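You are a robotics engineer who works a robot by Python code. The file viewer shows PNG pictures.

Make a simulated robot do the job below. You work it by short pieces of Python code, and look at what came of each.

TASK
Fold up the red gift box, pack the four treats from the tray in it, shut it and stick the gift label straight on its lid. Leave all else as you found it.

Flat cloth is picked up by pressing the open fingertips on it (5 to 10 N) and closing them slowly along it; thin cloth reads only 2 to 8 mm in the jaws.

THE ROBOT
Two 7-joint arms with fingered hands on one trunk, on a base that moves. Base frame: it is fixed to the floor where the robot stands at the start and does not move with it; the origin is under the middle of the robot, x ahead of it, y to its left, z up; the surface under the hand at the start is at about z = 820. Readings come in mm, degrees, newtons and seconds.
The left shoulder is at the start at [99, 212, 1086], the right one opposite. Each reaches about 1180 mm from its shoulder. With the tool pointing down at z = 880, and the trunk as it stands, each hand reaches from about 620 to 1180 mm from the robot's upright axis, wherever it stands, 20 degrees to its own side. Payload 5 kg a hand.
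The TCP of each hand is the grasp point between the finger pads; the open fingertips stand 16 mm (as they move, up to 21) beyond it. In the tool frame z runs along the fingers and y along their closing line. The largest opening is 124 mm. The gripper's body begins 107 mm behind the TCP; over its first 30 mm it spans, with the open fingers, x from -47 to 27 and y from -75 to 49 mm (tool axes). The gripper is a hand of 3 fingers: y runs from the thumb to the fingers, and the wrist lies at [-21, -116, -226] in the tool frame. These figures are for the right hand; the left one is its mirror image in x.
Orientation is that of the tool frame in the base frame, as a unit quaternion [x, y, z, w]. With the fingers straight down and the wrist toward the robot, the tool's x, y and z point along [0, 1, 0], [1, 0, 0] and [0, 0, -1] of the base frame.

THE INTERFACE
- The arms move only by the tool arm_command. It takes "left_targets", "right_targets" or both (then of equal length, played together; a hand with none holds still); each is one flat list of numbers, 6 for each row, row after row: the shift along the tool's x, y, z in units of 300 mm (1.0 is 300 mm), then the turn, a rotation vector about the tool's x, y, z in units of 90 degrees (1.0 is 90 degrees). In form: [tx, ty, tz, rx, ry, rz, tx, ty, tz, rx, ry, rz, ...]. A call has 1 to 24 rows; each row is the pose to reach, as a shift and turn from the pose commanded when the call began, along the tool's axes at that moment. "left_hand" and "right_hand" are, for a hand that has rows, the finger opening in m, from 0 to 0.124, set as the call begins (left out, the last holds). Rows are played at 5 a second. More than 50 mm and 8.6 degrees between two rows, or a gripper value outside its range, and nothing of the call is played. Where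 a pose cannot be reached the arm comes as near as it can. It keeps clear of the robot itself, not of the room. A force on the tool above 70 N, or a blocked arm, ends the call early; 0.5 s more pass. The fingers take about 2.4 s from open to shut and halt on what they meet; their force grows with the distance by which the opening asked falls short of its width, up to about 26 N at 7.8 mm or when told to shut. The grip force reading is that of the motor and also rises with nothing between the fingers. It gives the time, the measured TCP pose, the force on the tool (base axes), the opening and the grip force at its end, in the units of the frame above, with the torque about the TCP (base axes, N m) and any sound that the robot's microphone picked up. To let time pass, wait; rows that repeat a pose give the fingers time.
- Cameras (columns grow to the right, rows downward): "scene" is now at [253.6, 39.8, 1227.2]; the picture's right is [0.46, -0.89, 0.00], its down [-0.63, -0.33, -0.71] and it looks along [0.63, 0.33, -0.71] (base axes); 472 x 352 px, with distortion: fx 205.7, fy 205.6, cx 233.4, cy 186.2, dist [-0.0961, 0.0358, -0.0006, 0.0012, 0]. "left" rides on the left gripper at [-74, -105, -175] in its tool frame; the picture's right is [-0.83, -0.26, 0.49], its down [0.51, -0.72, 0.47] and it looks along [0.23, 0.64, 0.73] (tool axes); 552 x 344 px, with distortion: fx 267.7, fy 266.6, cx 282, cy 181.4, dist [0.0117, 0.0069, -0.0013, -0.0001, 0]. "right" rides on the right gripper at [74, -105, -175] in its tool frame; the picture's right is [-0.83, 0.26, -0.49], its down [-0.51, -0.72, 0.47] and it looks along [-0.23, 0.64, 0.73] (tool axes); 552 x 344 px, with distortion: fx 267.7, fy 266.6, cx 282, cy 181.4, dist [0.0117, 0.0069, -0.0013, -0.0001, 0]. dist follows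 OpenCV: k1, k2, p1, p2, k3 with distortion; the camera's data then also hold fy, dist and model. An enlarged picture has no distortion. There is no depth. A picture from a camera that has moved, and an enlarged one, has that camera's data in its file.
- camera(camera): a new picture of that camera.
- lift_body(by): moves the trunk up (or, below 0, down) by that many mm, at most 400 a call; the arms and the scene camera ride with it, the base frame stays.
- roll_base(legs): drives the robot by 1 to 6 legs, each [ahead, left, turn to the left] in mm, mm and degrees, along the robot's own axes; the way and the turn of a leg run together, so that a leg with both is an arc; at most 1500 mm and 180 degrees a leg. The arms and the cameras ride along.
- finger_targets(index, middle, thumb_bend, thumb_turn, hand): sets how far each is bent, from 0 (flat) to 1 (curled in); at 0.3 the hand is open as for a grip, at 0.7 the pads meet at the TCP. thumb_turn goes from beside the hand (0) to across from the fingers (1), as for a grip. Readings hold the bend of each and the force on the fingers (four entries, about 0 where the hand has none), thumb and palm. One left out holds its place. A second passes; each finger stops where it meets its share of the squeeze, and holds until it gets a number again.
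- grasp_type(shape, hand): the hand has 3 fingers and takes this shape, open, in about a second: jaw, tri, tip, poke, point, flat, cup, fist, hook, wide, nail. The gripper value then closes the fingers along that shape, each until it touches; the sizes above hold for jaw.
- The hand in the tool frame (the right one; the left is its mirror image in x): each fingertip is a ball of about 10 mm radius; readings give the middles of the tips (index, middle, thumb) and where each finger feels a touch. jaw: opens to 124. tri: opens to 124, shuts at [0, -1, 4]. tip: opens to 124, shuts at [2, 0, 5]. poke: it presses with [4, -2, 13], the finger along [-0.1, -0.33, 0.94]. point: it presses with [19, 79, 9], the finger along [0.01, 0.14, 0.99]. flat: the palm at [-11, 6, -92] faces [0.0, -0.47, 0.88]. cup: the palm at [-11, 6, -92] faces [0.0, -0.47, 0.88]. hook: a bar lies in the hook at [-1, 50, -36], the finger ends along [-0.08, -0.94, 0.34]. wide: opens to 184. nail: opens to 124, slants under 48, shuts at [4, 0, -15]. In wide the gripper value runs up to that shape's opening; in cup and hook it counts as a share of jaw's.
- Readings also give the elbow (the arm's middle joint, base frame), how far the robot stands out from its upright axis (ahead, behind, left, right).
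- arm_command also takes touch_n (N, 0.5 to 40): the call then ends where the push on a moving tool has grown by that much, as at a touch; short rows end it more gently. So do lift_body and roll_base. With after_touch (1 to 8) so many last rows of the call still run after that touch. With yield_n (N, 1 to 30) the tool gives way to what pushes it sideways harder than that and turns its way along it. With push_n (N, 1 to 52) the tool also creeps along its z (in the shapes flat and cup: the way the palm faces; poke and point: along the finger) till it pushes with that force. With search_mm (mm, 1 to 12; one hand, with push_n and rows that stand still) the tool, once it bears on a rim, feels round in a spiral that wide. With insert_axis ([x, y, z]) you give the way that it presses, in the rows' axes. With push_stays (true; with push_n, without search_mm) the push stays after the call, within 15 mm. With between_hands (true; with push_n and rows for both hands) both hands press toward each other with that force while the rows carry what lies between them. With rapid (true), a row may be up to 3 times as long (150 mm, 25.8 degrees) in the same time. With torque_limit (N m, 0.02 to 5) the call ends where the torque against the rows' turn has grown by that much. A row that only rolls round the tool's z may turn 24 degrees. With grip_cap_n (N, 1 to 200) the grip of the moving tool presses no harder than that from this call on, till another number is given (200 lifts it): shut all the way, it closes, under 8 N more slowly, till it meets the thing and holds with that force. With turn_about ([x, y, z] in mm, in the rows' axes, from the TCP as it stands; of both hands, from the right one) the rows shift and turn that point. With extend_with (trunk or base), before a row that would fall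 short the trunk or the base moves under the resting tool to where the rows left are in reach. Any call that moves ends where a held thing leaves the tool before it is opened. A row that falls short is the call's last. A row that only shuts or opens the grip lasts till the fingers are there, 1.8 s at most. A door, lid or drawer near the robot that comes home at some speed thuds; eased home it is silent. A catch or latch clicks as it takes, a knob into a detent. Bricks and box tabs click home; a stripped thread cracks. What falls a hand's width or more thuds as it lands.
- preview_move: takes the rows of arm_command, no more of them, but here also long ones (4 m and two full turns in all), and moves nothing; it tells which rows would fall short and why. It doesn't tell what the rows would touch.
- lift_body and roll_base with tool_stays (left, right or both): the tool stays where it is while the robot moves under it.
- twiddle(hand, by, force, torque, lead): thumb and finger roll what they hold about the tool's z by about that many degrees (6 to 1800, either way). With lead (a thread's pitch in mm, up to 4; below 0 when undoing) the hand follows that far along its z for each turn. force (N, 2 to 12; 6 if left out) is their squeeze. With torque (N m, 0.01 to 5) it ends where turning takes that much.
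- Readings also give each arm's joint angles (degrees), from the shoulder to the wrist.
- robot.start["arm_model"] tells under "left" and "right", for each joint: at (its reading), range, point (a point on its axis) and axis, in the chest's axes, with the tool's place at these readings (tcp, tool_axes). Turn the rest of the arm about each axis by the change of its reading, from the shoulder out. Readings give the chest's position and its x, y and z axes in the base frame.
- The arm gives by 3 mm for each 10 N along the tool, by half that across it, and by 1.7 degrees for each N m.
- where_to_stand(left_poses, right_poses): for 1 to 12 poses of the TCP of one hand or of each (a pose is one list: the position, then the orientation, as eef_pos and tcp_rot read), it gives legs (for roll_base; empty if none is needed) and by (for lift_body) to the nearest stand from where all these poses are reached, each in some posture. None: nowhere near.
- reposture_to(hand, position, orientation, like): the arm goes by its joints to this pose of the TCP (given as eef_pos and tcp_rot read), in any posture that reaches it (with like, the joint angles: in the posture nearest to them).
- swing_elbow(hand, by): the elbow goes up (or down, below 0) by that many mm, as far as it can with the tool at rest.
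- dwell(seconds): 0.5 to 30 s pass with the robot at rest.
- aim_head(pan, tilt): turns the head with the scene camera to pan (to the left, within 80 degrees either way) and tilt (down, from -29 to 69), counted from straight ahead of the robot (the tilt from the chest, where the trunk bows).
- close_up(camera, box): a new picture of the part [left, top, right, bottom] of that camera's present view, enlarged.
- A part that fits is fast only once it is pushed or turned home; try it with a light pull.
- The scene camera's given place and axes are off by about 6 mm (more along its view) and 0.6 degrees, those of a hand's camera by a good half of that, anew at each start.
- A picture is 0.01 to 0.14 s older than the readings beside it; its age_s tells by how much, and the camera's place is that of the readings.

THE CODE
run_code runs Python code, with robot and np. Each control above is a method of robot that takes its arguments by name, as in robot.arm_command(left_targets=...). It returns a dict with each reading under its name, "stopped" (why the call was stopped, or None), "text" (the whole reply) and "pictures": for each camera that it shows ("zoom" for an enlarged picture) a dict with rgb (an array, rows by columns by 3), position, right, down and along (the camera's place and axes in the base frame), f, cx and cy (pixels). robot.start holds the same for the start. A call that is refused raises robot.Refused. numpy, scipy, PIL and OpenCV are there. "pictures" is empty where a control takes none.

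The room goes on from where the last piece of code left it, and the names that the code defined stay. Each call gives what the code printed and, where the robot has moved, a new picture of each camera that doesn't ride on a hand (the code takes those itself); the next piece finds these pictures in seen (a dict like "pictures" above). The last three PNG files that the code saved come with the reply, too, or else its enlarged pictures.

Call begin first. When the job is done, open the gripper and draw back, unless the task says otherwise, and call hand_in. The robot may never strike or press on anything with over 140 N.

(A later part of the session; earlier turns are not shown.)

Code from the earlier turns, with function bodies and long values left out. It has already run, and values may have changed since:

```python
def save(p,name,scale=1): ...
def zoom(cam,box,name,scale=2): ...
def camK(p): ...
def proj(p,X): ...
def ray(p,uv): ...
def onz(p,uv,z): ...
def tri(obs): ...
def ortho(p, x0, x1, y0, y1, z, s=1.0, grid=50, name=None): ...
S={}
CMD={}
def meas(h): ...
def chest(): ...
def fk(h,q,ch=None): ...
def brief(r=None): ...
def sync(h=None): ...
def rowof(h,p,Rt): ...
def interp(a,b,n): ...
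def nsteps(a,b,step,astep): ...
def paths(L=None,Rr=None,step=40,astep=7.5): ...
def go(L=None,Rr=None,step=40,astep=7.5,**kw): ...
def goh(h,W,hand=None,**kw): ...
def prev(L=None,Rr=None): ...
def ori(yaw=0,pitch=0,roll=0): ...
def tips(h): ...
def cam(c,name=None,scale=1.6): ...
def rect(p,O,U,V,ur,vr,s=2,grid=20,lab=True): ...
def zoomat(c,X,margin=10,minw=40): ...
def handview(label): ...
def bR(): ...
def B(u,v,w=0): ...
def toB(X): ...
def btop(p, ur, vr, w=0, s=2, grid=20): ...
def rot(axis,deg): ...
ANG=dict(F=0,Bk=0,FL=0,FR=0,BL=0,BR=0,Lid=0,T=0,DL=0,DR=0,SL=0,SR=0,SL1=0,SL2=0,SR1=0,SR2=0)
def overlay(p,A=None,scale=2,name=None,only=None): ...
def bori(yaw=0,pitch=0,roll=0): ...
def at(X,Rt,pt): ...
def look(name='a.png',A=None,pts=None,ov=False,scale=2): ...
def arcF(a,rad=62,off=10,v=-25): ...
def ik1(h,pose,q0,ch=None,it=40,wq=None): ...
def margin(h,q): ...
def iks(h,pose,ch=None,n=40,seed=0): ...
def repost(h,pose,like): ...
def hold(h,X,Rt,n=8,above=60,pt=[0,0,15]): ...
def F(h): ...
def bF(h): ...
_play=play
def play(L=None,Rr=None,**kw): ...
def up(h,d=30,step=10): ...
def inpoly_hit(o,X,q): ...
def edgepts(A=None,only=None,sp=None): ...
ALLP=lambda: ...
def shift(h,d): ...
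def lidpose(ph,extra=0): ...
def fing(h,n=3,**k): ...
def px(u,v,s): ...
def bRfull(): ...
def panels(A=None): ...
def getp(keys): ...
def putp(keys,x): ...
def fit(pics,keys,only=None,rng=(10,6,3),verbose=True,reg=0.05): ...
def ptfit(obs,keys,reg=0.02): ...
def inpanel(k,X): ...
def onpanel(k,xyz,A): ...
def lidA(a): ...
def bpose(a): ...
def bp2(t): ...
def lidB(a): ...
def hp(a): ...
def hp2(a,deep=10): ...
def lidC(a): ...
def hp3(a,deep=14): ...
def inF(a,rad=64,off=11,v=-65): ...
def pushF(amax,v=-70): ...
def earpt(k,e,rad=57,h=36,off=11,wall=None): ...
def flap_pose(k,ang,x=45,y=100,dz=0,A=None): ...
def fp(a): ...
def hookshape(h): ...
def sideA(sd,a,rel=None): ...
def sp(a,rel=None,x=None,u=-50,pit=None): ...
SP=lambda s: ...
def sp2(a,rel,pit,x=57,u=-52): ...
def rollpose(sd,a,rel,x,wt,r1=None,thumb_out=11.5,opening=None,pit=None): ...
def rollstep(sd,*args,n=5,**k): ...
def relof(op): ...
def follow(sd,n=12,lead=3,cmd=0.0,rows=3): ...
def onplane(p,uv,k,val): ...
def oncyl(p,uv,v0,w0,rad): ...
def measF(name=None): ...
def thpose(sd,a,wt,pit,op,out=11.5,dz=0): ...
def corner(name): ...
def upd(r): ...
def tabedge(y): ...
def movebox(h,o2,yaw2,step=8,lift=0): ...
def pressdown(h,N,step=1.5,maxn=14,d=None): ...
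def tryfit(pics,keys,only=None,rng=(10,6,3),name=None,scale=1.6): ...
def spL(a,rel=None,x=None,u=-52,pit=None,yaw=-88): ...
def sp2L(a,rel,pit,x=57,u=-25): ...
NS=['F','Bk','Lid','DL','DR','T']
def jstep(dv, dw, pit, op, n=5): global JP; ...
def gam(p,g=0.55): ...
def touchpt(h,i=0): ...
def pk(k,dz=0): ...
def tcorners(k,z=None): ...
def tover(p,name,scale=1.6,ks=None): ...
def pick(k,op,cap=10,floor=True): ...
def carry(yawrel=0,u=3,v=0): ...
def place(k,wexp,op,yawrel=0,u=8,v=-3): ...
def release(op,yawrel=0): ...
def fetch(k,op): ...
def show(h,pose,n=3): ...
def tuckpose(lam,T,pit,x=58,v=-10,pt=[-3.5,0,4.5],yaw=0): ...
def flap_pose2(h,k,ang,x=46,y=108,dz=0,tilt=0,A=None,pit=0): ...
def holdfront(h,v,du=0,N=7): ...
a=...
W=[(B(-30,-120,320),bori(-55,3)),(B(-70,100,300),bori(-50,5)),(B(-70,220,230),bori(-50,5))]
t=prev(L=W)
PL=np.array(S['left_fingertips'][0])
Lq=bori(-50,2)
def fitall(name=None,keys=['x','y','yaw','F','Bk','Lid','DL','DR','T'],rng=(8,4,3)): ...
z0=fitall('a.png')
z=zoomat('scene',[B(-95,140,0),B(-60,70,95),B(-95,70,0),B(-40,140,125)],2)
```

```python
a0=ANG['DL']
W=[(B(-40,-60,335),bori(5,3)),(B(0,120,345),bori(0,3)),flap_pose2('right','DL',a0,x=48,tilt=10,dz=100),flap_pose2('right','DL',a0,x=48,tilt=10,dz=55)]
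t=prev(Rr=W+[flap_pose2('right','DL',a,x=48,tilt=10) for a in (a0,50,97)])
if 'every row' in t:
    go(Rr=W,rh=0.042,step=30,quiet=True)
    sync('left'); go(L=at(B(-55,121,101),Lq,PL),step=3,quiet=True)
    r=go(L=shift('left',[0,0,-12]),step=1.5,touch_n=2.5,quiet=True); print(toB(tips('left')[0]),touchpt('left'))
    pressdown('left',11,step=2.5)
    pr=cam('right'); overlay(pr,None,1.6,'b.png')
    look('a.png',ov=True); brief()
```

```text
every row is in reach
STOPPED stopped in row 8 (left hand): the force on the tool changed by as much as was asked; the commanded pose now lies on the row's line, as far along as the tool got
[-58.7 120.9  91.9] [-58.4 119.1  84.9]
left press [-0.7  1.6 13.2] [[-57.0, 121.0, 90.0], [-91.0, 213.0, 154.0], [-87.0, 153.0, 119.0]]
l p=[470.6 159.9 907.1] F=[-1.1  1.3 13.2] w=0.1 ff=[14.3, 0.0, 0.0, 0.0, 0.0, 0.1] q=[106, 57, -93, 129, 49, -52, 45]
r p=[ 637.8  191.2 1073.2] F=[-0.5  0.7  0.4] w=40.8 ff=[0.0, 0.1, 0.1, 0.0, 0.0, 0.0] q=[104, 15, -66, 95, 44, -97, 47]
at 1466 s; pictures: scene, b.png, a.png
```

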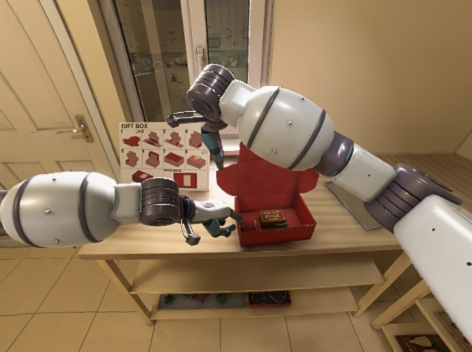

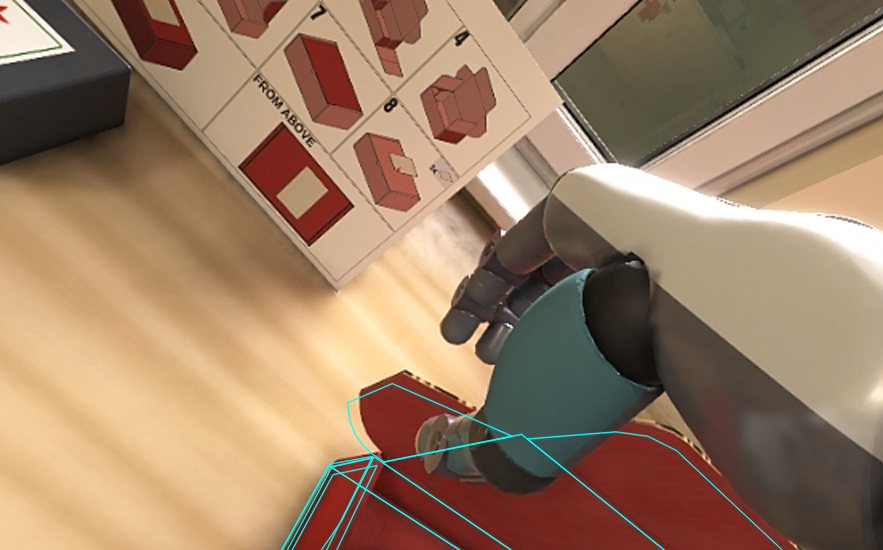

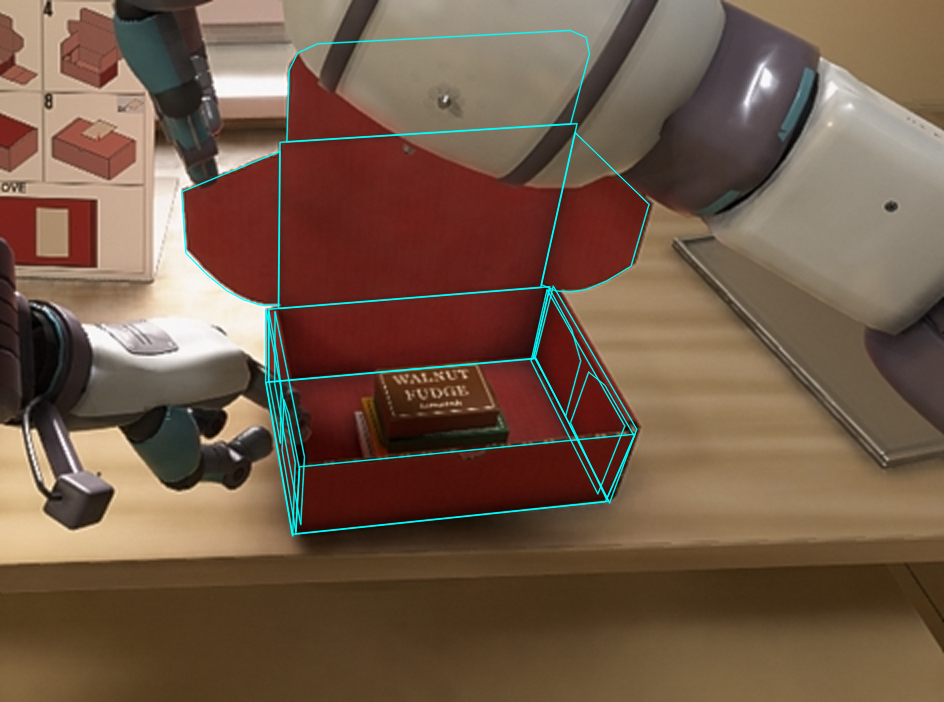

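```python
def offp(P,d): return (P[0]+bR().apply(d),P[1])
OR=[4,-3,0]
fp=lambda a,dz=0: offp(flap_pose2('right','DL',a,x=48,tilt=10,dz=dz),OR)
r=go(Rr=[fp(a0,50),fp(a0)],step=8,touch_n=3,quiet=True)
if not r['stopped']:
    r=play(Rr=[CMD['right']]*8,rh=0.0,grip_cap_n=200,quiet=True); print(S['right_gripper_width'],S['right_finger forces'],bF('right'))
    for a in (15,30,45,60,75,88,98):
        r=go(Rr=fp(a),astep=3,quiet=True); print(a,S['right_gripper_width'],S['right_finger forces'],bF('right'),S['right_wrist_torque'],'L',bF('left'))
        if r['stopped']: break
    ANG['DL']=a
    look('a.png',ov=True)
    r=go(Rr=fp(68),astep=4,quiet=True)
    play(Rr=[CMD['right']]*6,rh=0.04,quiet=True); print(S['right_finger forces'])
    go(Rr=fp(68,75),step=12,quiet=True)
    ANG['DL']=62
    look('b.png',ov=True); brief()
```

```text
0.2 [14.3, 9.9, 0.0, 0.1, 23.2, 0.1] [0.5 3.  0.7]
15 0.2 [14.7, 8.9, 0.0, 0.0, 22.5, 0.0] [0.3 2.9 0.4] [0.06, 0.0, 0.02] L [-0.1 -0.2 14.8]
30 0.2 [15.7, 9.2, 0.1, 0.0, 22.4, 0.0] [ 1.7  4.3 -0.7] [0.06, -0.03, 0.04] L [-0.4 -0.3 14.4]
45 0.2 [16.2, 11.1, 0.0, 0.0, 24.5, 0.0] [ 1.2  2.6 -0.7] [0.03, -0.11, -0.06] L [ 0.7 -0.  14.3]
60 0.2 [14.5, 12.8, 0.0, 0.0, 24.0, 0.1] [ 0.6  3.8 -0.2] [0.02, -0.05, 0.05] L [ 0.6  0.1 15.9]
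75 0.2 [14.3, 12.6, 0.0, 0.0, 23.9, 0.0] [ 1.4  2.7 -1.3] [0.03, -0.05, 0.06] L [ 0.7 -0.5 14.5]
88 0.2 [13.4, 13.1, 0.0, 0.1, 22.9, 0.0] [ 0.9  3.1 -0.1] [0.06, -0.05, 0.12] L [ 1.4  0.4 15.5]
98 0.2 [14.1, 13.7, 0.1, 0.0, 23.5, 0.1] [ 0.1  4.6 -0.3] [0.07, 0.02, 0.12] L [ 0.6 -1.1 14.9]
[0.0, 0.0, 0.0, 0.0, 0.0, 0.0]
l p=[471.9 159.6 907.6] F=[ 1.9  0.  15.2] w=119.2 ff=[15.1, 0.0, 0.0, 0.0, 0.1, 0.0] q=[106, 57, -93, 129, 49, -52, 45]
r p=[ 605.4  136.5 1092.7] F=[ 0.6 -0.5  0.5] w=36.7 ff=[0.1, 0.1, 0.0, 0.1, 0.0, 0.0] q=[102, 28, -60, 97, 82, -77, -19]
at 1490 s; pictures: scene, a.png, b.png
```

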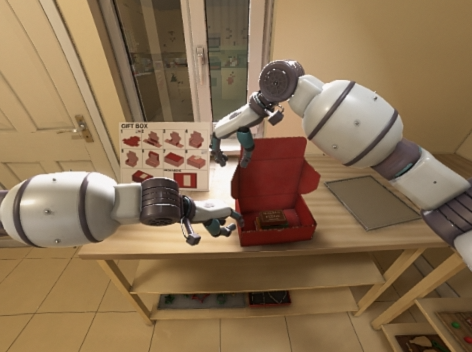

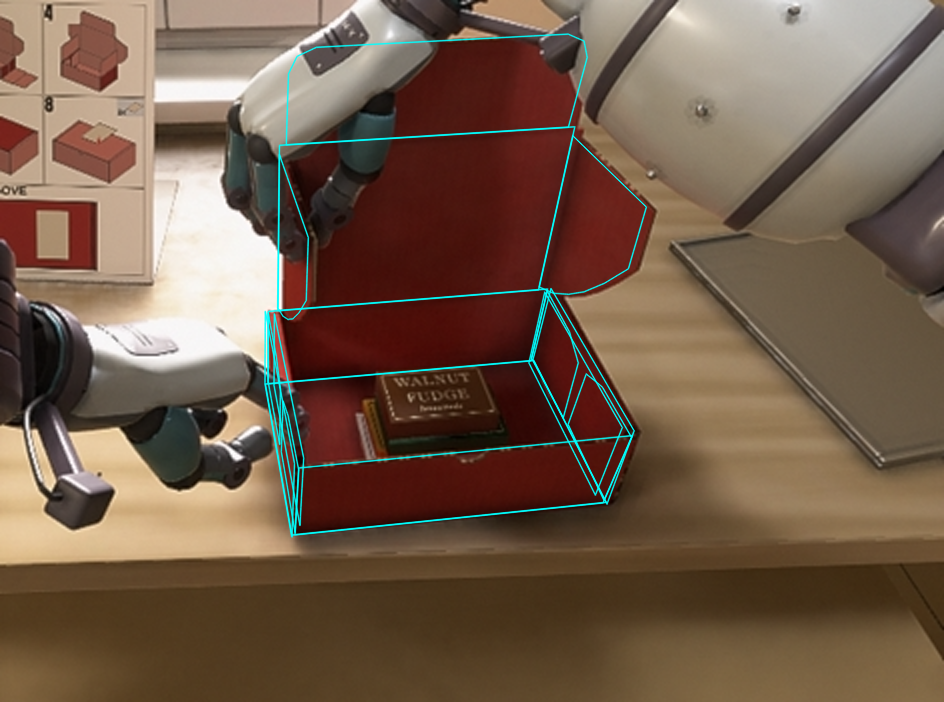

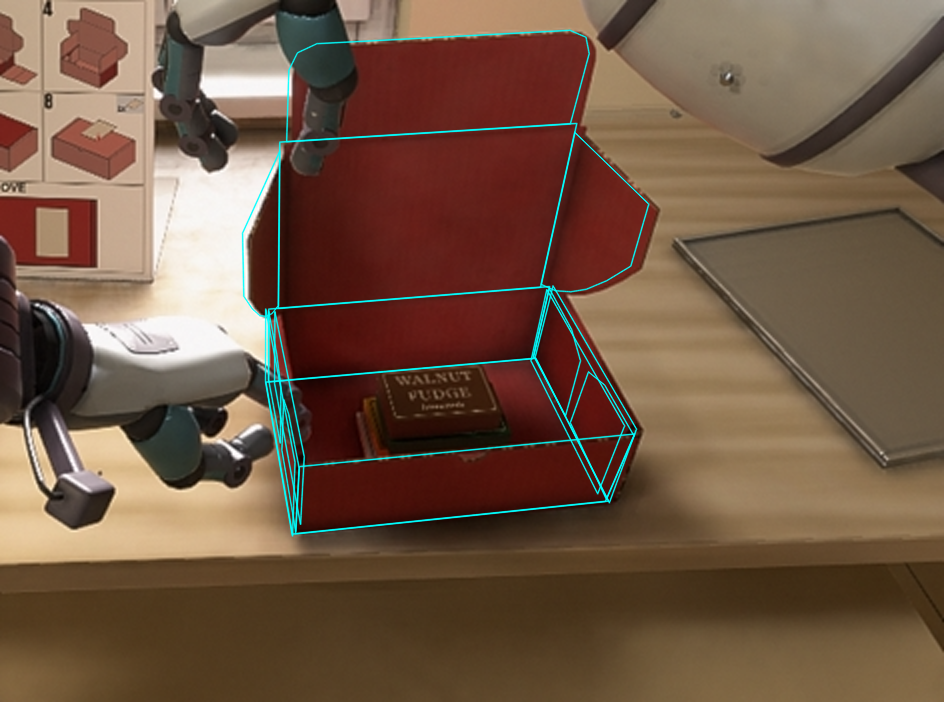

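```python
z0=fitall()
tp=lambda lam,T,pit,x=56,v=-15: offp(tuckpose(lam,T,pit,x=x,v=v),OR)
lam0=ANG['Lid']; T0=ANG['T']
W=[(B(10,70,350),bori(35,15)),tp(lam0,T0,18,x=125),tp(lam0,T0,18,x=100)]
PATH=[tp(lam0,T0,18)]+[tp(lam0+l,T,p) for l,T,p in((2,20,25),(1,40,38),(0,60,52),(-1,75,63),(-2,88,72))]
t=prev(Rr=W+PATH)
for w in (W[1],PATH[0],PATH[2],PATH[-1]): show('right',w)
if 'every row' in t:
    go(Rr=W,rh=0.045,step=20,quiet=True); brief()
    pr=cam('right'); overlay(pr,None,1.6,'b.png'); look('a.png',ov=True)
```

```text
{'x': 614.2, 'y': -0.9, 'yaw': 16.2, 'F': 88.4, 'Bk': 89.2, 'Lid': 0.2, 'DL': 64.6, 'DR': 59.4, 'T': 2.3} n 366 med 0.4
every row is in reach
   [(36, [108, 40, -62, 108, 47, -78, 51]), (34, [136, 44, -98, 108, -124, 61, -115]), (32, [138, 44, -101, 108, 57, -59, 67])]
   [(34, [96, 38, -55, 110, 39, -78, 48]), (34, [102, 41, -63, 110, 41, -75, 52]), (33, [135, 44, -104, 110, -131, 56, -108])]
   [(20, [101, 51, -75, 124, 14, -64, 73]), (20, [63, 23, -24, 124, 11, -74, 27]), (20, [90, 48, -61, 124, 14, -66, 64])]
   [(22, [48, 34, -35, 122, -46, -36, 75]), (22, [42, 24, -24, 122, -37, -28, 58]), (22, [55, 41, -44, 122, -49, -43, 84])]
l p=[471.8 159.6 907.5] F=[ 0.5 -0.5 14.8] w=0.0 ff=[14.3, 0.0, 0.0, 0.0, 0.0, 0.0] q=[106, 57, -93, 129, 49, -51, 45]
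r p=[ 696.4    7.3 1164.1] F=[-0.9 -0.6 -0.3] w=41.6 ff=[0.0, 0.0, 0.0, 0.1, 0.1, 0.1] q=[101, 38, -56, 109, 42, -80, 48]
at 1493 s; pictures: scene, b.png, a.png
```

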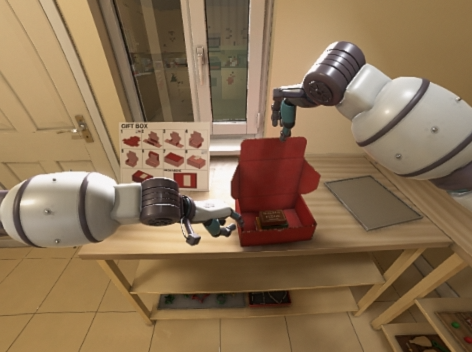

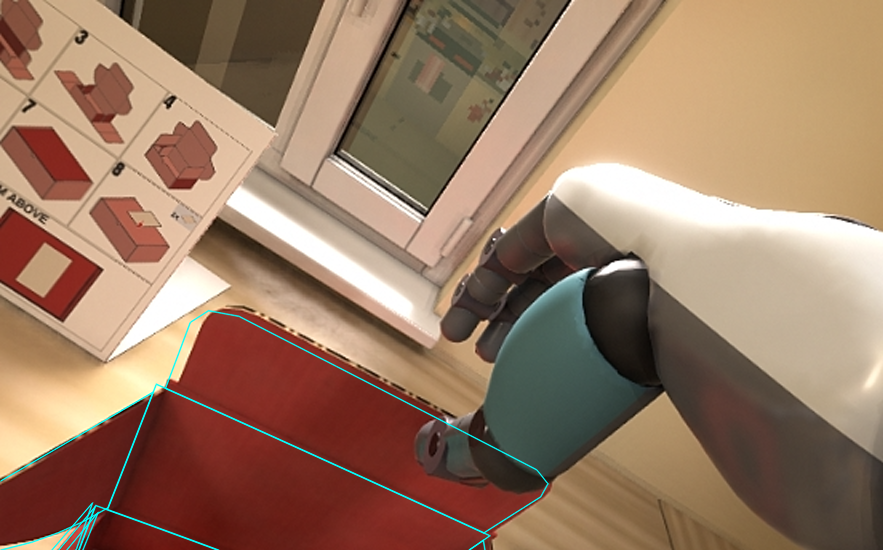

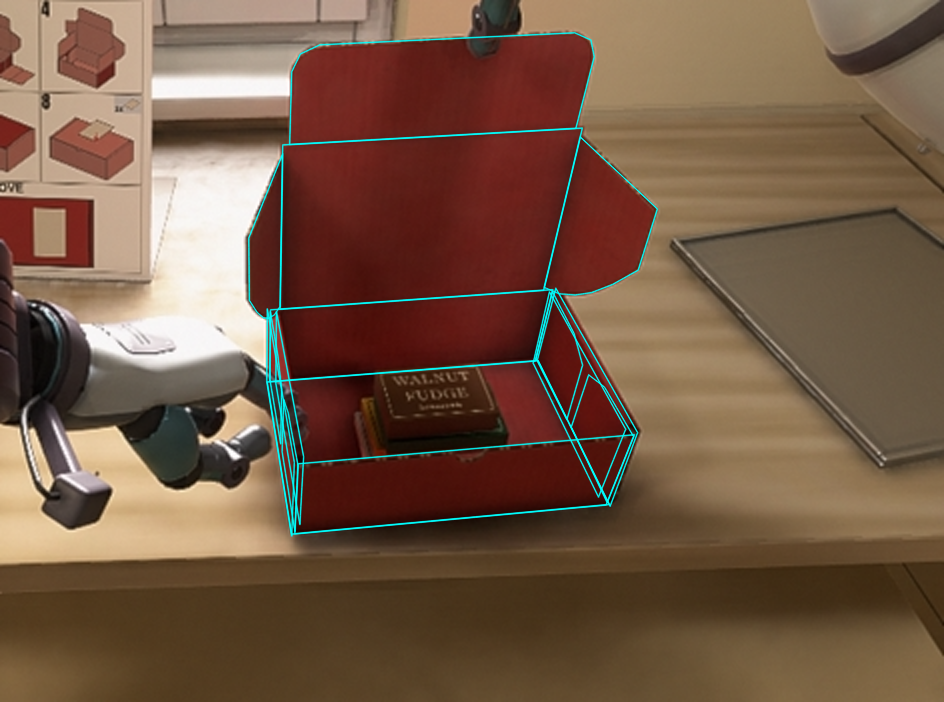

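```python
r=go(Rr=PATH[0],step=8,touch_n=3,quiet=True)
if not r['stopped']:
    r=play(Rr=[CMD['right']]*8,rh=0.0,grip_cap_n=200,quiet=True); print(S['right_gripper_width'],S['right_finger forces'],bF('right'))
    for l,T,p in((2,12,21),(2,22,26),(2,32,33),(1,42,40)):
        r=go(Rr=tp(lam0+l,T,p),step=4,astep=3,quiet=True); print(T,S['right_gripper_width'],S['right_finger forces'],bF('right'),S['right_wrist_torque'],'L',bF('left'))
        if r['stopped']: break
    ANG.update(Lid=lam0+l,T=T)
pl=cam('left'); overlay(pl,None,1.6,'b.png'); look('a.png',ov=True);
```

```text
0.0 [18.4, 6.4, 0.0, 0.0, 25.2, 0.0] [-0.9  0.2 -0.2]
12 0.0 [18.4, 6.9, 0.0, 0.0, 25.2, 0.1] [ 0.2 -1.2  1.9] [-0.01, 0.03, -0.04] L [ 0.2 -0.1 15. ]
22 0.0 [18.5, 7.4, 0.1, 0.0, 26.0, 0.0] [-0.7  1.7  4.8] [0.02, 0.09, -0.03] L [ 1.5 -0.7 14.5]
32 0.0 [20.1, 8.0, 0.1, 0.0, 26.9, 0.0] [-2.2 -1.8  9. ] [0.0, 0.07, -0.07] L [ 0.8  0.1 13.9]
42 0.0 [21.0, 8.5, 0.1, 0.0, 26.4, 0.0] [-2.9 -1.1 13.7] [0.01, 0.06, -0.01] L [ 1.9 -0.  13.3]
at 1503 s; pictures: scene, b.png, a.png
```

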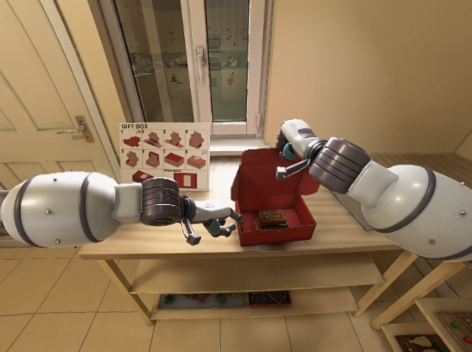

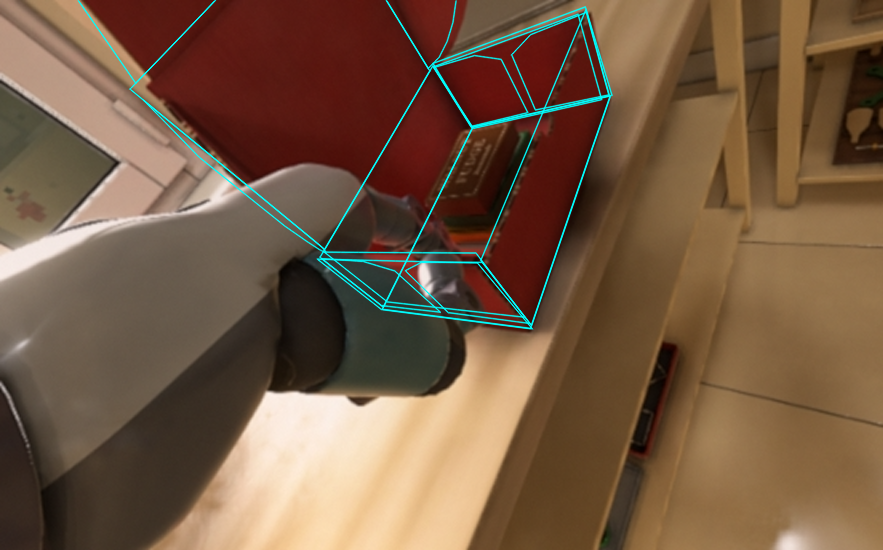

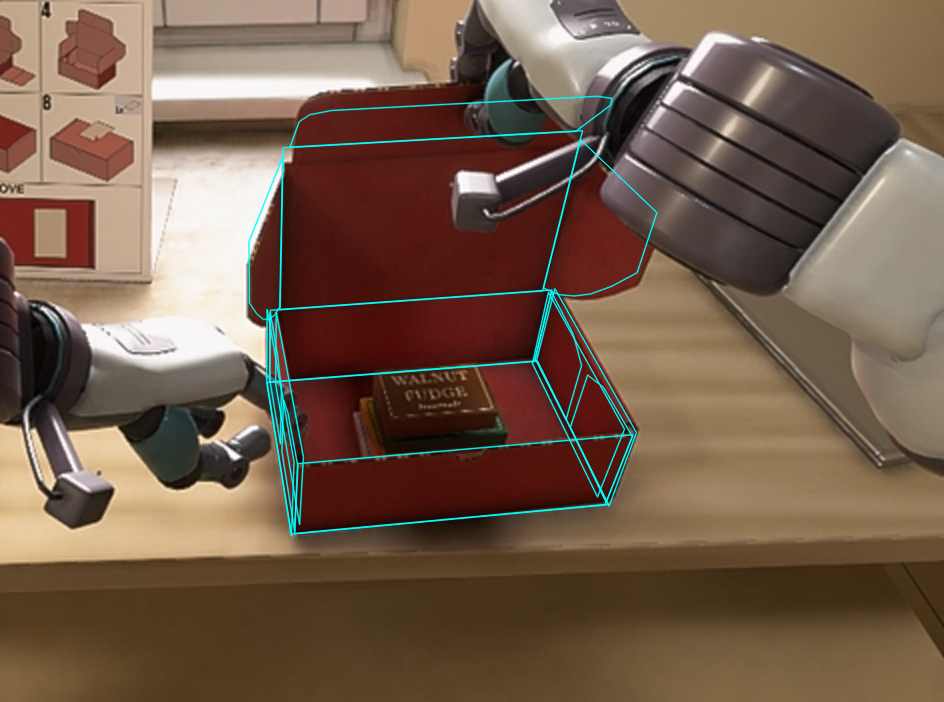

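```python
for l,T,p in((1,50,44),(1,58,50),(0,66,56),(0,74,62),(0,82,68),(0,90,73)):
    r=go(Rr=tp(lam0+l,T,p),step=4,astep=3,quiet=True); print(T,S['right_gripper_width'],S['right_finger forces'],bF('right'),S['right_wrist_torque'],'L',bF('left'),np.round(S['right_joint angles']))
    if r['stopped'] or np.linalg.norm(F('right'))>25: break
ANG.update(Lid=lam0+l,T=T)
pl=cam('left'); overlay(pl,None,1.6,'b.png'); look('a.png',ov=True);
```

```text
50 0.0 [22.7, 8.9, 0.1, 0.0, 27.1, 0.0] [-2.3  2.9 13.4] [0.02, -0.02, 0.07] L [ 2.   0.2 13.9] [ 82.  47. -56. 127.   4. -64.  65.]
58 0.0 [29.5, 7.7, 0.1, 0.0, 30.8, 0.0] [-2.2 -4.6 10.5] [0.29, -0.06, -0.31] L [ 1.9  0.3 14.3] [ 77.  48. -55. 128.  -6. -60.  68.]
66 0.0 [20.7, 10.0, 0.0, 0.0, 24.0, 0.0] [-1.4  2.9 10.8] [0.05, -0.15, 0.08] L [ 1.8 -1.  12.4] [ 73.  48. -55. 127. -16. -56.  73.]
74 0.0 [21.3, 9.6, 0.0, 0.0, 23.6, 0.0] [-1.9  4.1  9.1] [0.05, -0.19, 0.06] L [ 2.1 -1.4 12.9] [ 67.  47. -53. 126. -29. -53.  78.]
82 0.0 [20.6, 8.9, 0.0, 0.1, 22.6, 0.0] [-1.2  3.9  7.8] [0.04, -0.14, 0.06] L [ 2.  -2.  13.8] [ 62.  46. -52. 124. -42. -49.  85.]
90 0.0 [22.1, 8.7, 0.0, 0.0, 23.7, 0.1] [-1.   4.9  7.6] [0.05, -0.26, 0.09] L [ 1.6 -0.8 12.9] [ 58.  44. -50. 122. -53. -46.  91.]
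at 1509 s; pictures: scene, b.png, a.png
```

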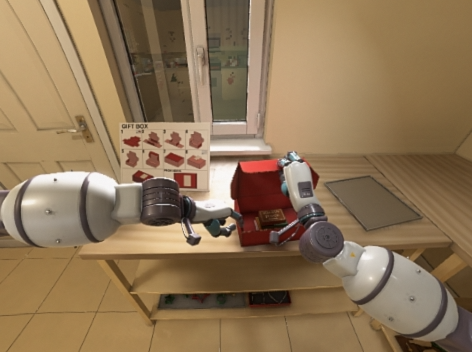

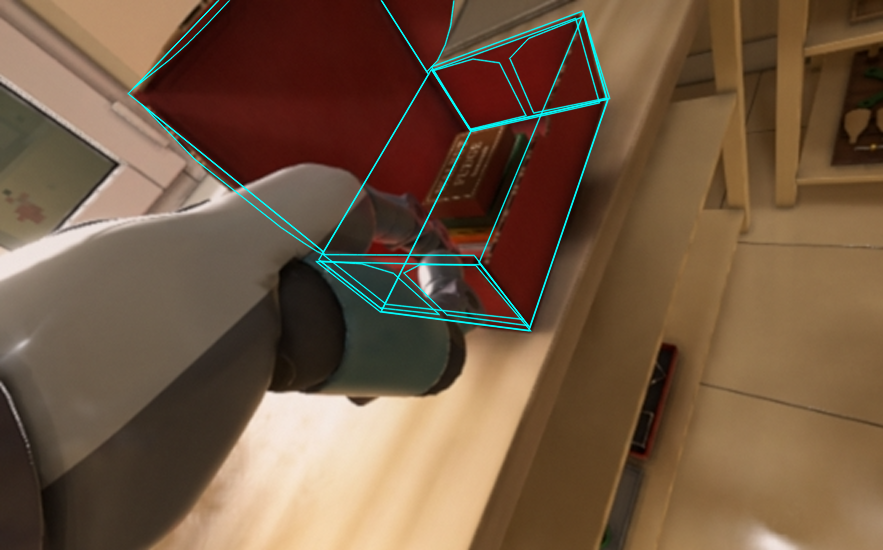

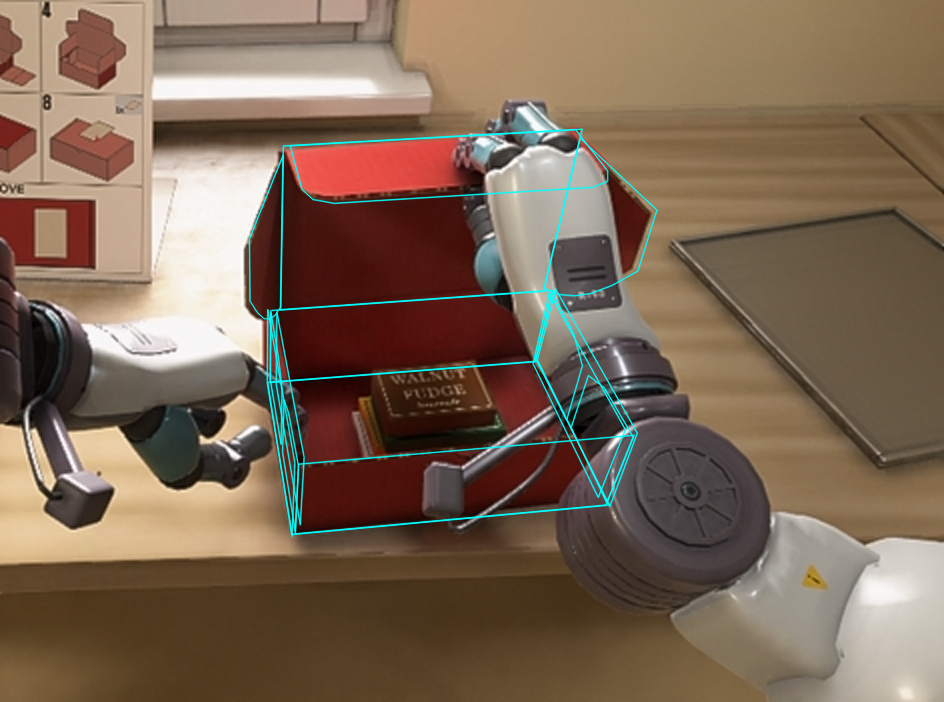

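```python
for l,T,p in((0,97,77),(0,102,79)):
    r=go(Rr=tp(lam0+l,T,p),step=4,astep=3,quiet=True); print(T,S['right_gripper_width'],S['right_finger forces'],bF('right'),np.round(S['right_joint angles']))
ANG.update(T=97); z0=fitall('a.png',keys=['x','y','yaw','Lid','T'])
for l,T,p in((0,85,70),(0,70,62)):
    r=go(Rr=tp(lam0+l,T,p),step=6,astep=4,quiet=True); print(T,bF('right'))
play(Rr=[CMD['right']]*7,rh=0.045,quiet=True); print(S['right_finger forces'])
go(Rr=[tp(lam0,66,62,x=125)],step=10,quiet=True)
go(Rr=[(B(-70,-90,300),bori(10,40)),(B(-90,-220,250),bori(30,15))],step=20,astep=5,quiet=True)
ANG.update(T=64); z0=fitall('b.png'); brief()
pl=cam('left'); overlay(pl,None,1.6,'c.png');
```

```text
97 0.0 [22.3, 8.6, 0.0, 0.0, 23.9, 0.0] [-1.8  7.3  6.7] [ 56.  42. -49. 120. -63. -45.  98.]
102 0.0 [23.3, 8.6, 0.0, 0.0, 24.2, 0.0] [-0.6  4.   7.7] [ 56.  42. -50. 119. -68. -45. 101.]
{'x': 616.7, 'y': 1.7, 'yaw': 17.6, 'Lid': 1.8, 'T': 93.8} n 345 med 0.41
85 [-0.4  2.4  3.1]
70 [-0.5  1.6  2.7]
[0.1, 0.1, 0.0, 0.1, 0.0, 0.1]
{'x': 616.4, 'y': 1.6, 'yaw': 17.9, 'F': 86.6, 'Bk': 86.1, 'Lid': 5.4, 'DL': 64.4, 'DR': 58.7, 'T': 57.7} n 474 med 0.36
l p=[470.9 159.5 906.9] F=[-1.3  2.  15. ] w=0.0 ff=[15.2, 0.0, 0.0, 0.1, 0.0, 0.0] q=[106, 57, -93, 129, 49, -52, 45]
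r p=[ 596.6 -235.3 1075. ] F=[0.7 0.  1.1] w=43.4 ff=[0.0, 0.1, 0.0, 0.0, 0.0, 0.1] q=[98, 77, -65, 113, 97, -46, -10]
at 1521 s; pictures: scene, a.png, b.png, c.png
```

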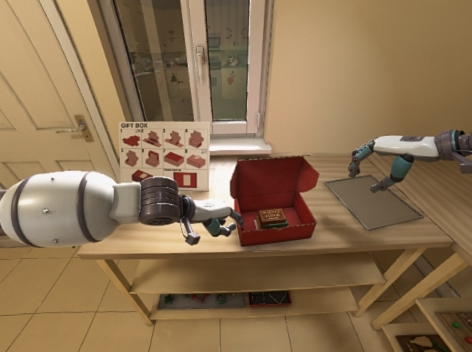

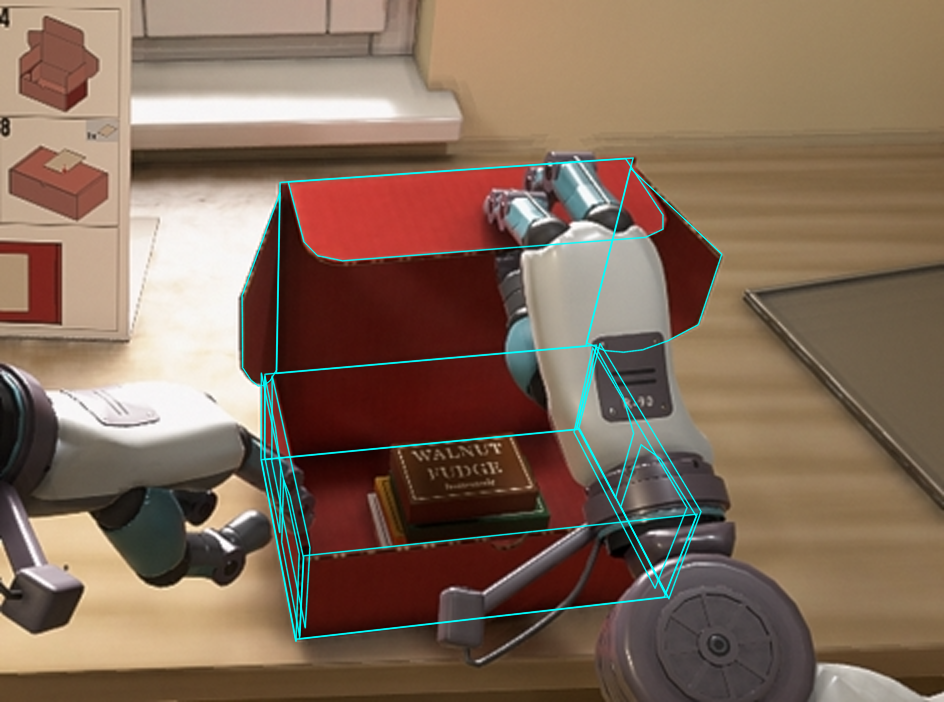

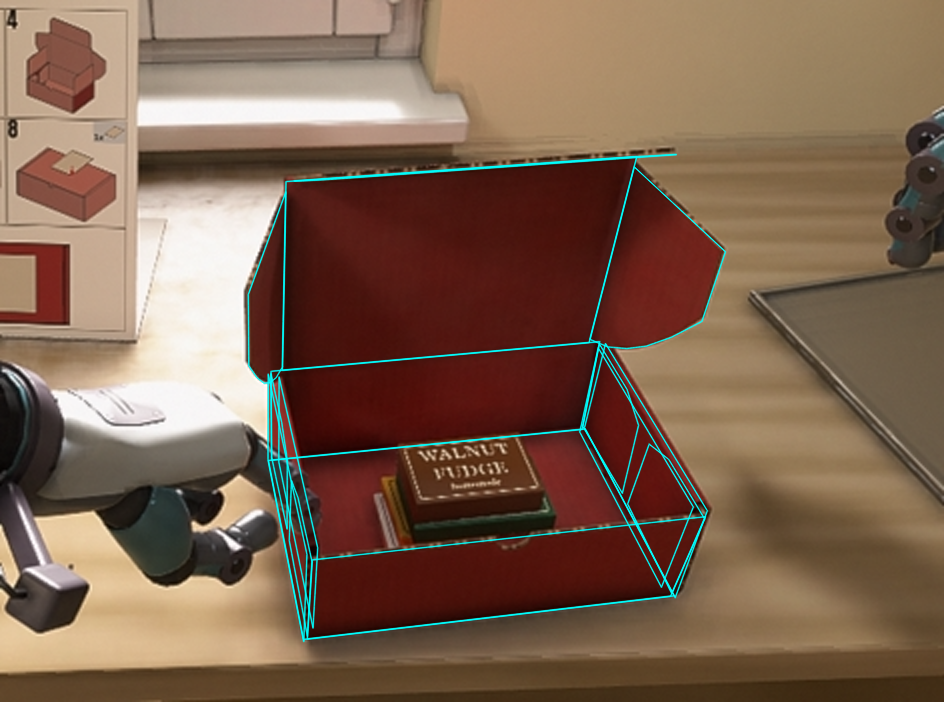

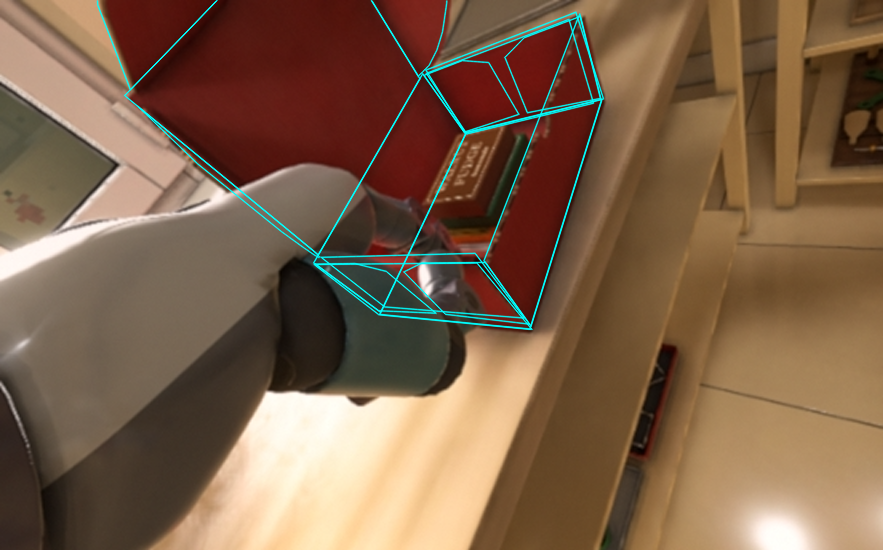

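```python
go(L=(CMD['left'][0]+[0,0,35],CMD['left'][1]),step=8,quiet=True); up('left',25)
upd(robot.grasp_type(shape='point',hand='right')); upd(robot.dwell(seconds=1.5)); PT=np.array(S['right_fingertips'][0]); PL=np.array(S['left_fingertips'][0]); print(PT,PL)
RR=bori(20,15,30); RL=bori(-30,15,-30)
OL=[0,2,0]
def dfp(k,ang,lam,x=36,y=118,off=10):
    X=onpanel(k,[x,y if k=='DR' else -y,-off],{k:ang,'Lid':lam})
    return offp(at(X,RR,PT),OR) if k=='DR' else offp(at(X,RL,PL),OL)
lam0=ANG['Lid']
WR=[offp(dfp('DR',45,lam0),[-20,-60,30])]; WL=[offp(dfp('DL',45,lam0),[-40,60,10])]
t=prev(L=WL+[dfp('DL',40,lam0),dfp('DL',100,lam0),dfp('DL',100,60)],Rr=WR+[dfp('DR',40,lam0),dfp('DR',100,lam0),dfp('DR',100,60)])
for h,k in(('left','DL'),('right','DR')):
    for a,l in((40,lam0),(100,60)): show(h,dfp(k,a,l),2)
for nm,(p,Rt),s in(('L',dfp('DL',100,lam0),-1),('R',dfp('DR',100,lam0),1),('L',dfp('DL',100,60),-1),('R',dfp('DR',100,60),1),('L',dfp('DL',45,lam0),-1)):
    print(nm,'thumb',toB(p+Rt.apply([s*23,37,-32])).round(),'knuckle',toB(p+Rt.apply([s*31,50,-100])).round(),'cam',toB(p+Rt.apply([s*74,-105,-175])).round(),'wrist',(p+Rt.apply([-s*21,-116,-226])).round())
if 'every row' in t:
    go(L=WL,Rr=WR,step=20,quiet=True); brief()
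    z0=fitall('a.png'); pl=cam('left'); pr=cam('right')
    tryfit([pl],['x','y','yaw','Lid'],only=NS+['SL','SR','IR'],name='b.png'); tryfit([pr],['x','y','yaw','Lid'],only=NS+['SL','SR','IL'],name='c.png')
```

```text
[18.1 78.1 -0.4] [-20.1  77.8   0.5]
every row is in reach
   [(22, [49, 13, -2, 122, 42, -87, 21]), (22, [50, 24, -9, 122, 47, -79, 29])]
   [(13, [51, 49, -39, 131, -144, 54, -121]), (13, [34, -10, 6, 131, 28, -92, 2])]
   [(49, [68, 52, -29, 95, 93, -59, 1]), (49, [73, 57, -39, 95, 99, -53, 0])]
   [(35, [60, 68, -42, 109, 101, -38, -1]), (35, [42, 47, -8, 109, 84, -62, 0])]
L thumb [  6. 148. 218.] knuckle [ 16. 174. 282.] cam [-141.  241.  332.] wrist [ 407.  295. 1146.]
R thumb [   5. -140.  218.] knuckle [   9. -167.  282.] cam [-157. -206.  332.] wrist [ 576. -340. 1146.]
L thumb [-72. 148. 136.] knuckle [-63. 174. 200.] cam [-220.  241.  249.] wrist [ 332.  271. 1064.]
R thumb [ -74. -140.  136.] knuckle [ -69. -167.  200.] cam [-235. -206.  250.] wrist [ 502. -364. 1064.]
L thumb [ 25. 177. 219.] knuckle [ 34. 203. 283.] cam [-123.  270.  332.] wrist [ 416.  329. 1147.]
l p=[ 502.2  227.5 1004.2] F=[-1.1  0.7  0.5] w=119.0 ff=[0.0, 0.0, 0.1, 0.0, 0.0, 0.0] q=[101, 72, -83, 128, 53, -33, 69]
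r p=[ 668.7 -230.8 1021.9] F=[-0.4 -0.2  0.2] w=119.0 ff=[0.0, 0.0, 0.0, 0.0, 0.1, 0.0] q=[91, 68, -63, 92, 118, -47, -10]
{'x': 616.5, 'y': 1.9, 'yaw': 17.7, 'F': 86.7, 'Bk': 84.9, 'Lid': 7.3, 'DL': 64.7, 'DR': 57.3, 'T': 56.8} n 505 med 0.47
{'x': 615.0, 'y': 2.3, 'yaw': 17.0, 'Lid': 7.6} n 562 med 0.37
  offset in box frame [-1.3  0.9  0. ]
{'x': 618.5, 'y': -4.3, 'yaw': 17.4, 'Lid': 6.8} n 599 med 0.44
  offset in box frame [ 0.  -6.5  0. ]
at 1529 s; pictures: scene, a.png, b.png, c.png
```

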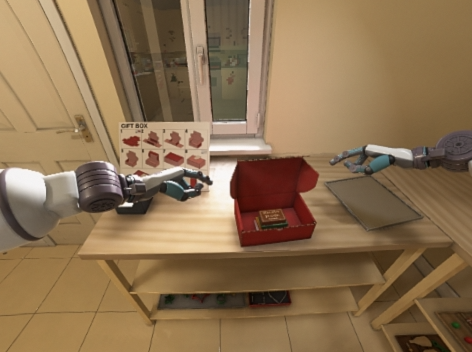

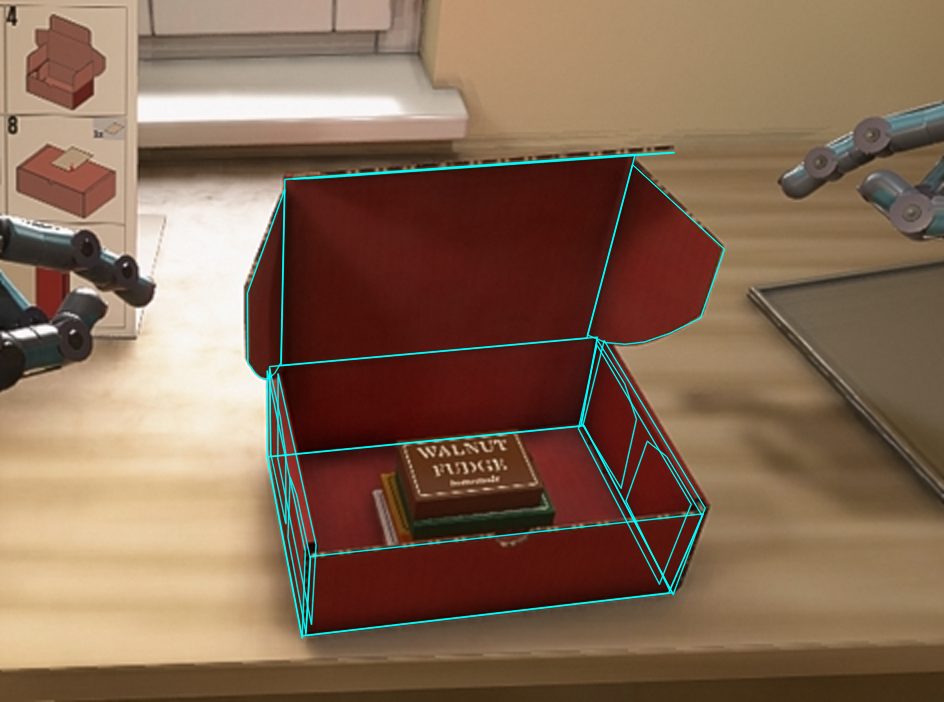

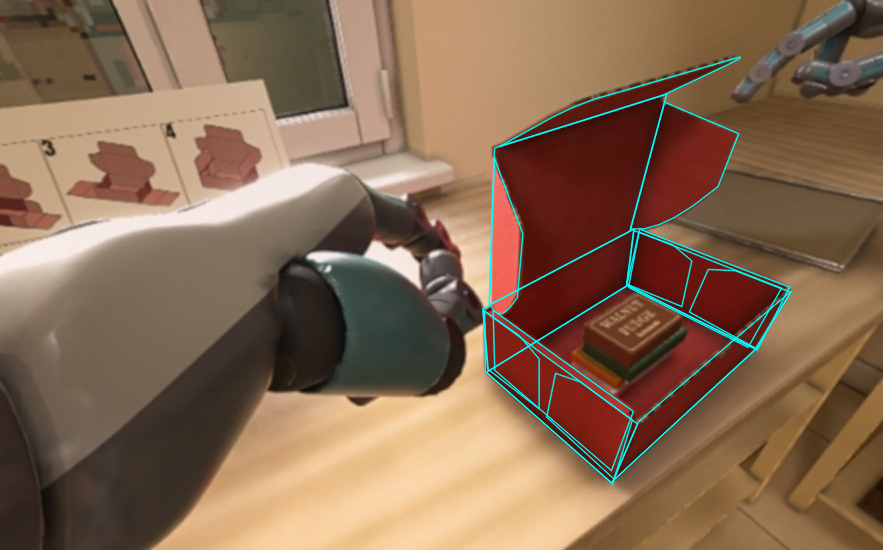

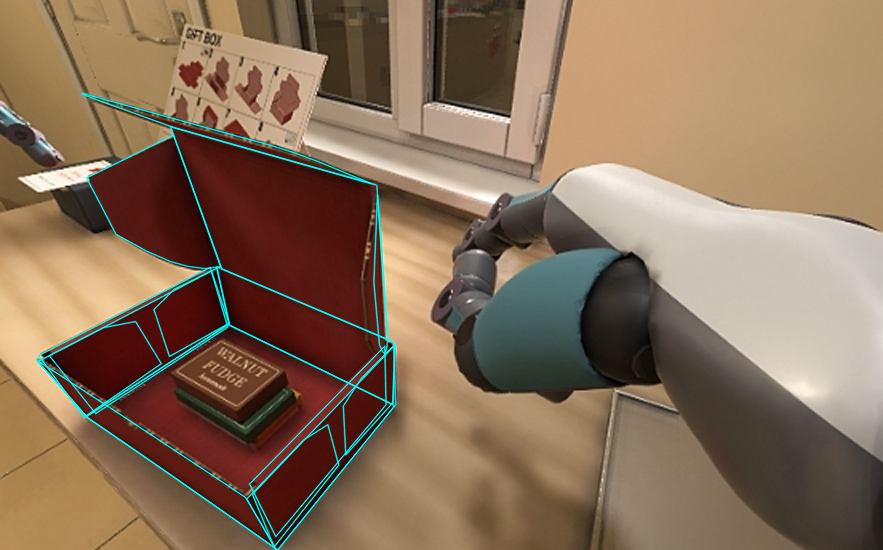

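```python
OR=[1,-5,0]; OL=[-1,1,0]; lam0=ANG['Lid']
r=go(L=[offp(dfp('DL',45,lam0),[0,20,0]),dfp('DL',50,lam0)],Rr=[offp(dfp('DR',42,lam0),[0,-20,0]),dfp('DR',44,lam0)],step=10,touch_n=3,quiet=True)
def st2(): print('L',bF('left'),S['left_finger forces'][0],toB(tips('left')[0]).round(),'R',bF('right'),S['right_finger forces'][0],toB(tips('right')[0]).round())
st2()
for al,ar in((68,62),(80,77),(91,90),(101,101)):
    r=go(L=dfp('DL',al,lam0),Rr=dfp('DR',ar,lam0),step=3,quiet=True); st2()
ANG.update(DL=al,DR=ar)
z0=fitall('a.png',keys=['x','y','yaw','Lid','DL','DR']); pl=cam('left'); pr=cam('right'); overlay(pl,None,1.6,'b.png'); overlay(pr,None,1.6,'c.png');
```

```text
L [-0.  -0.7 -0.7] 0.0 [ 59. 142. 197.] R [-0.6  0.2 -0.1] 0.0 [  64. -151.  200.]
L [ 0.6  2.1 -0.2] 0.9 [ 52. 136. 195.] R [-0.5  0.6 -0.5] 0.0 [  54. -143.  200.]
L [ 0.4  0.7 -0.7] 1.1 [ 45. 129. 197.] R [ 0.  -0.9 -0.4] 0.9 [  50. -134.  199.]
L [-0.2  2.1 -0.5] 2.3 [ 44. 123. 197.] R [ 0.5 -2.7 -0.5] 2.4 [  47. -127.  197.]
L [0.3 2.8 0. ] 2.4 [ 43. 115. 197.] R [ 0.  -2.2  0. ] 3.0 [  43. -120.  197.]
{'x': 615.3, 'y': 0.3, 'yaw': 16.9, 'Lid': 8.6, 'DL': 104.6, 'DR': 99.5} n 528 med 0.49
at 1538 s; pictures: scene, a.png, b.png, c.png
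```

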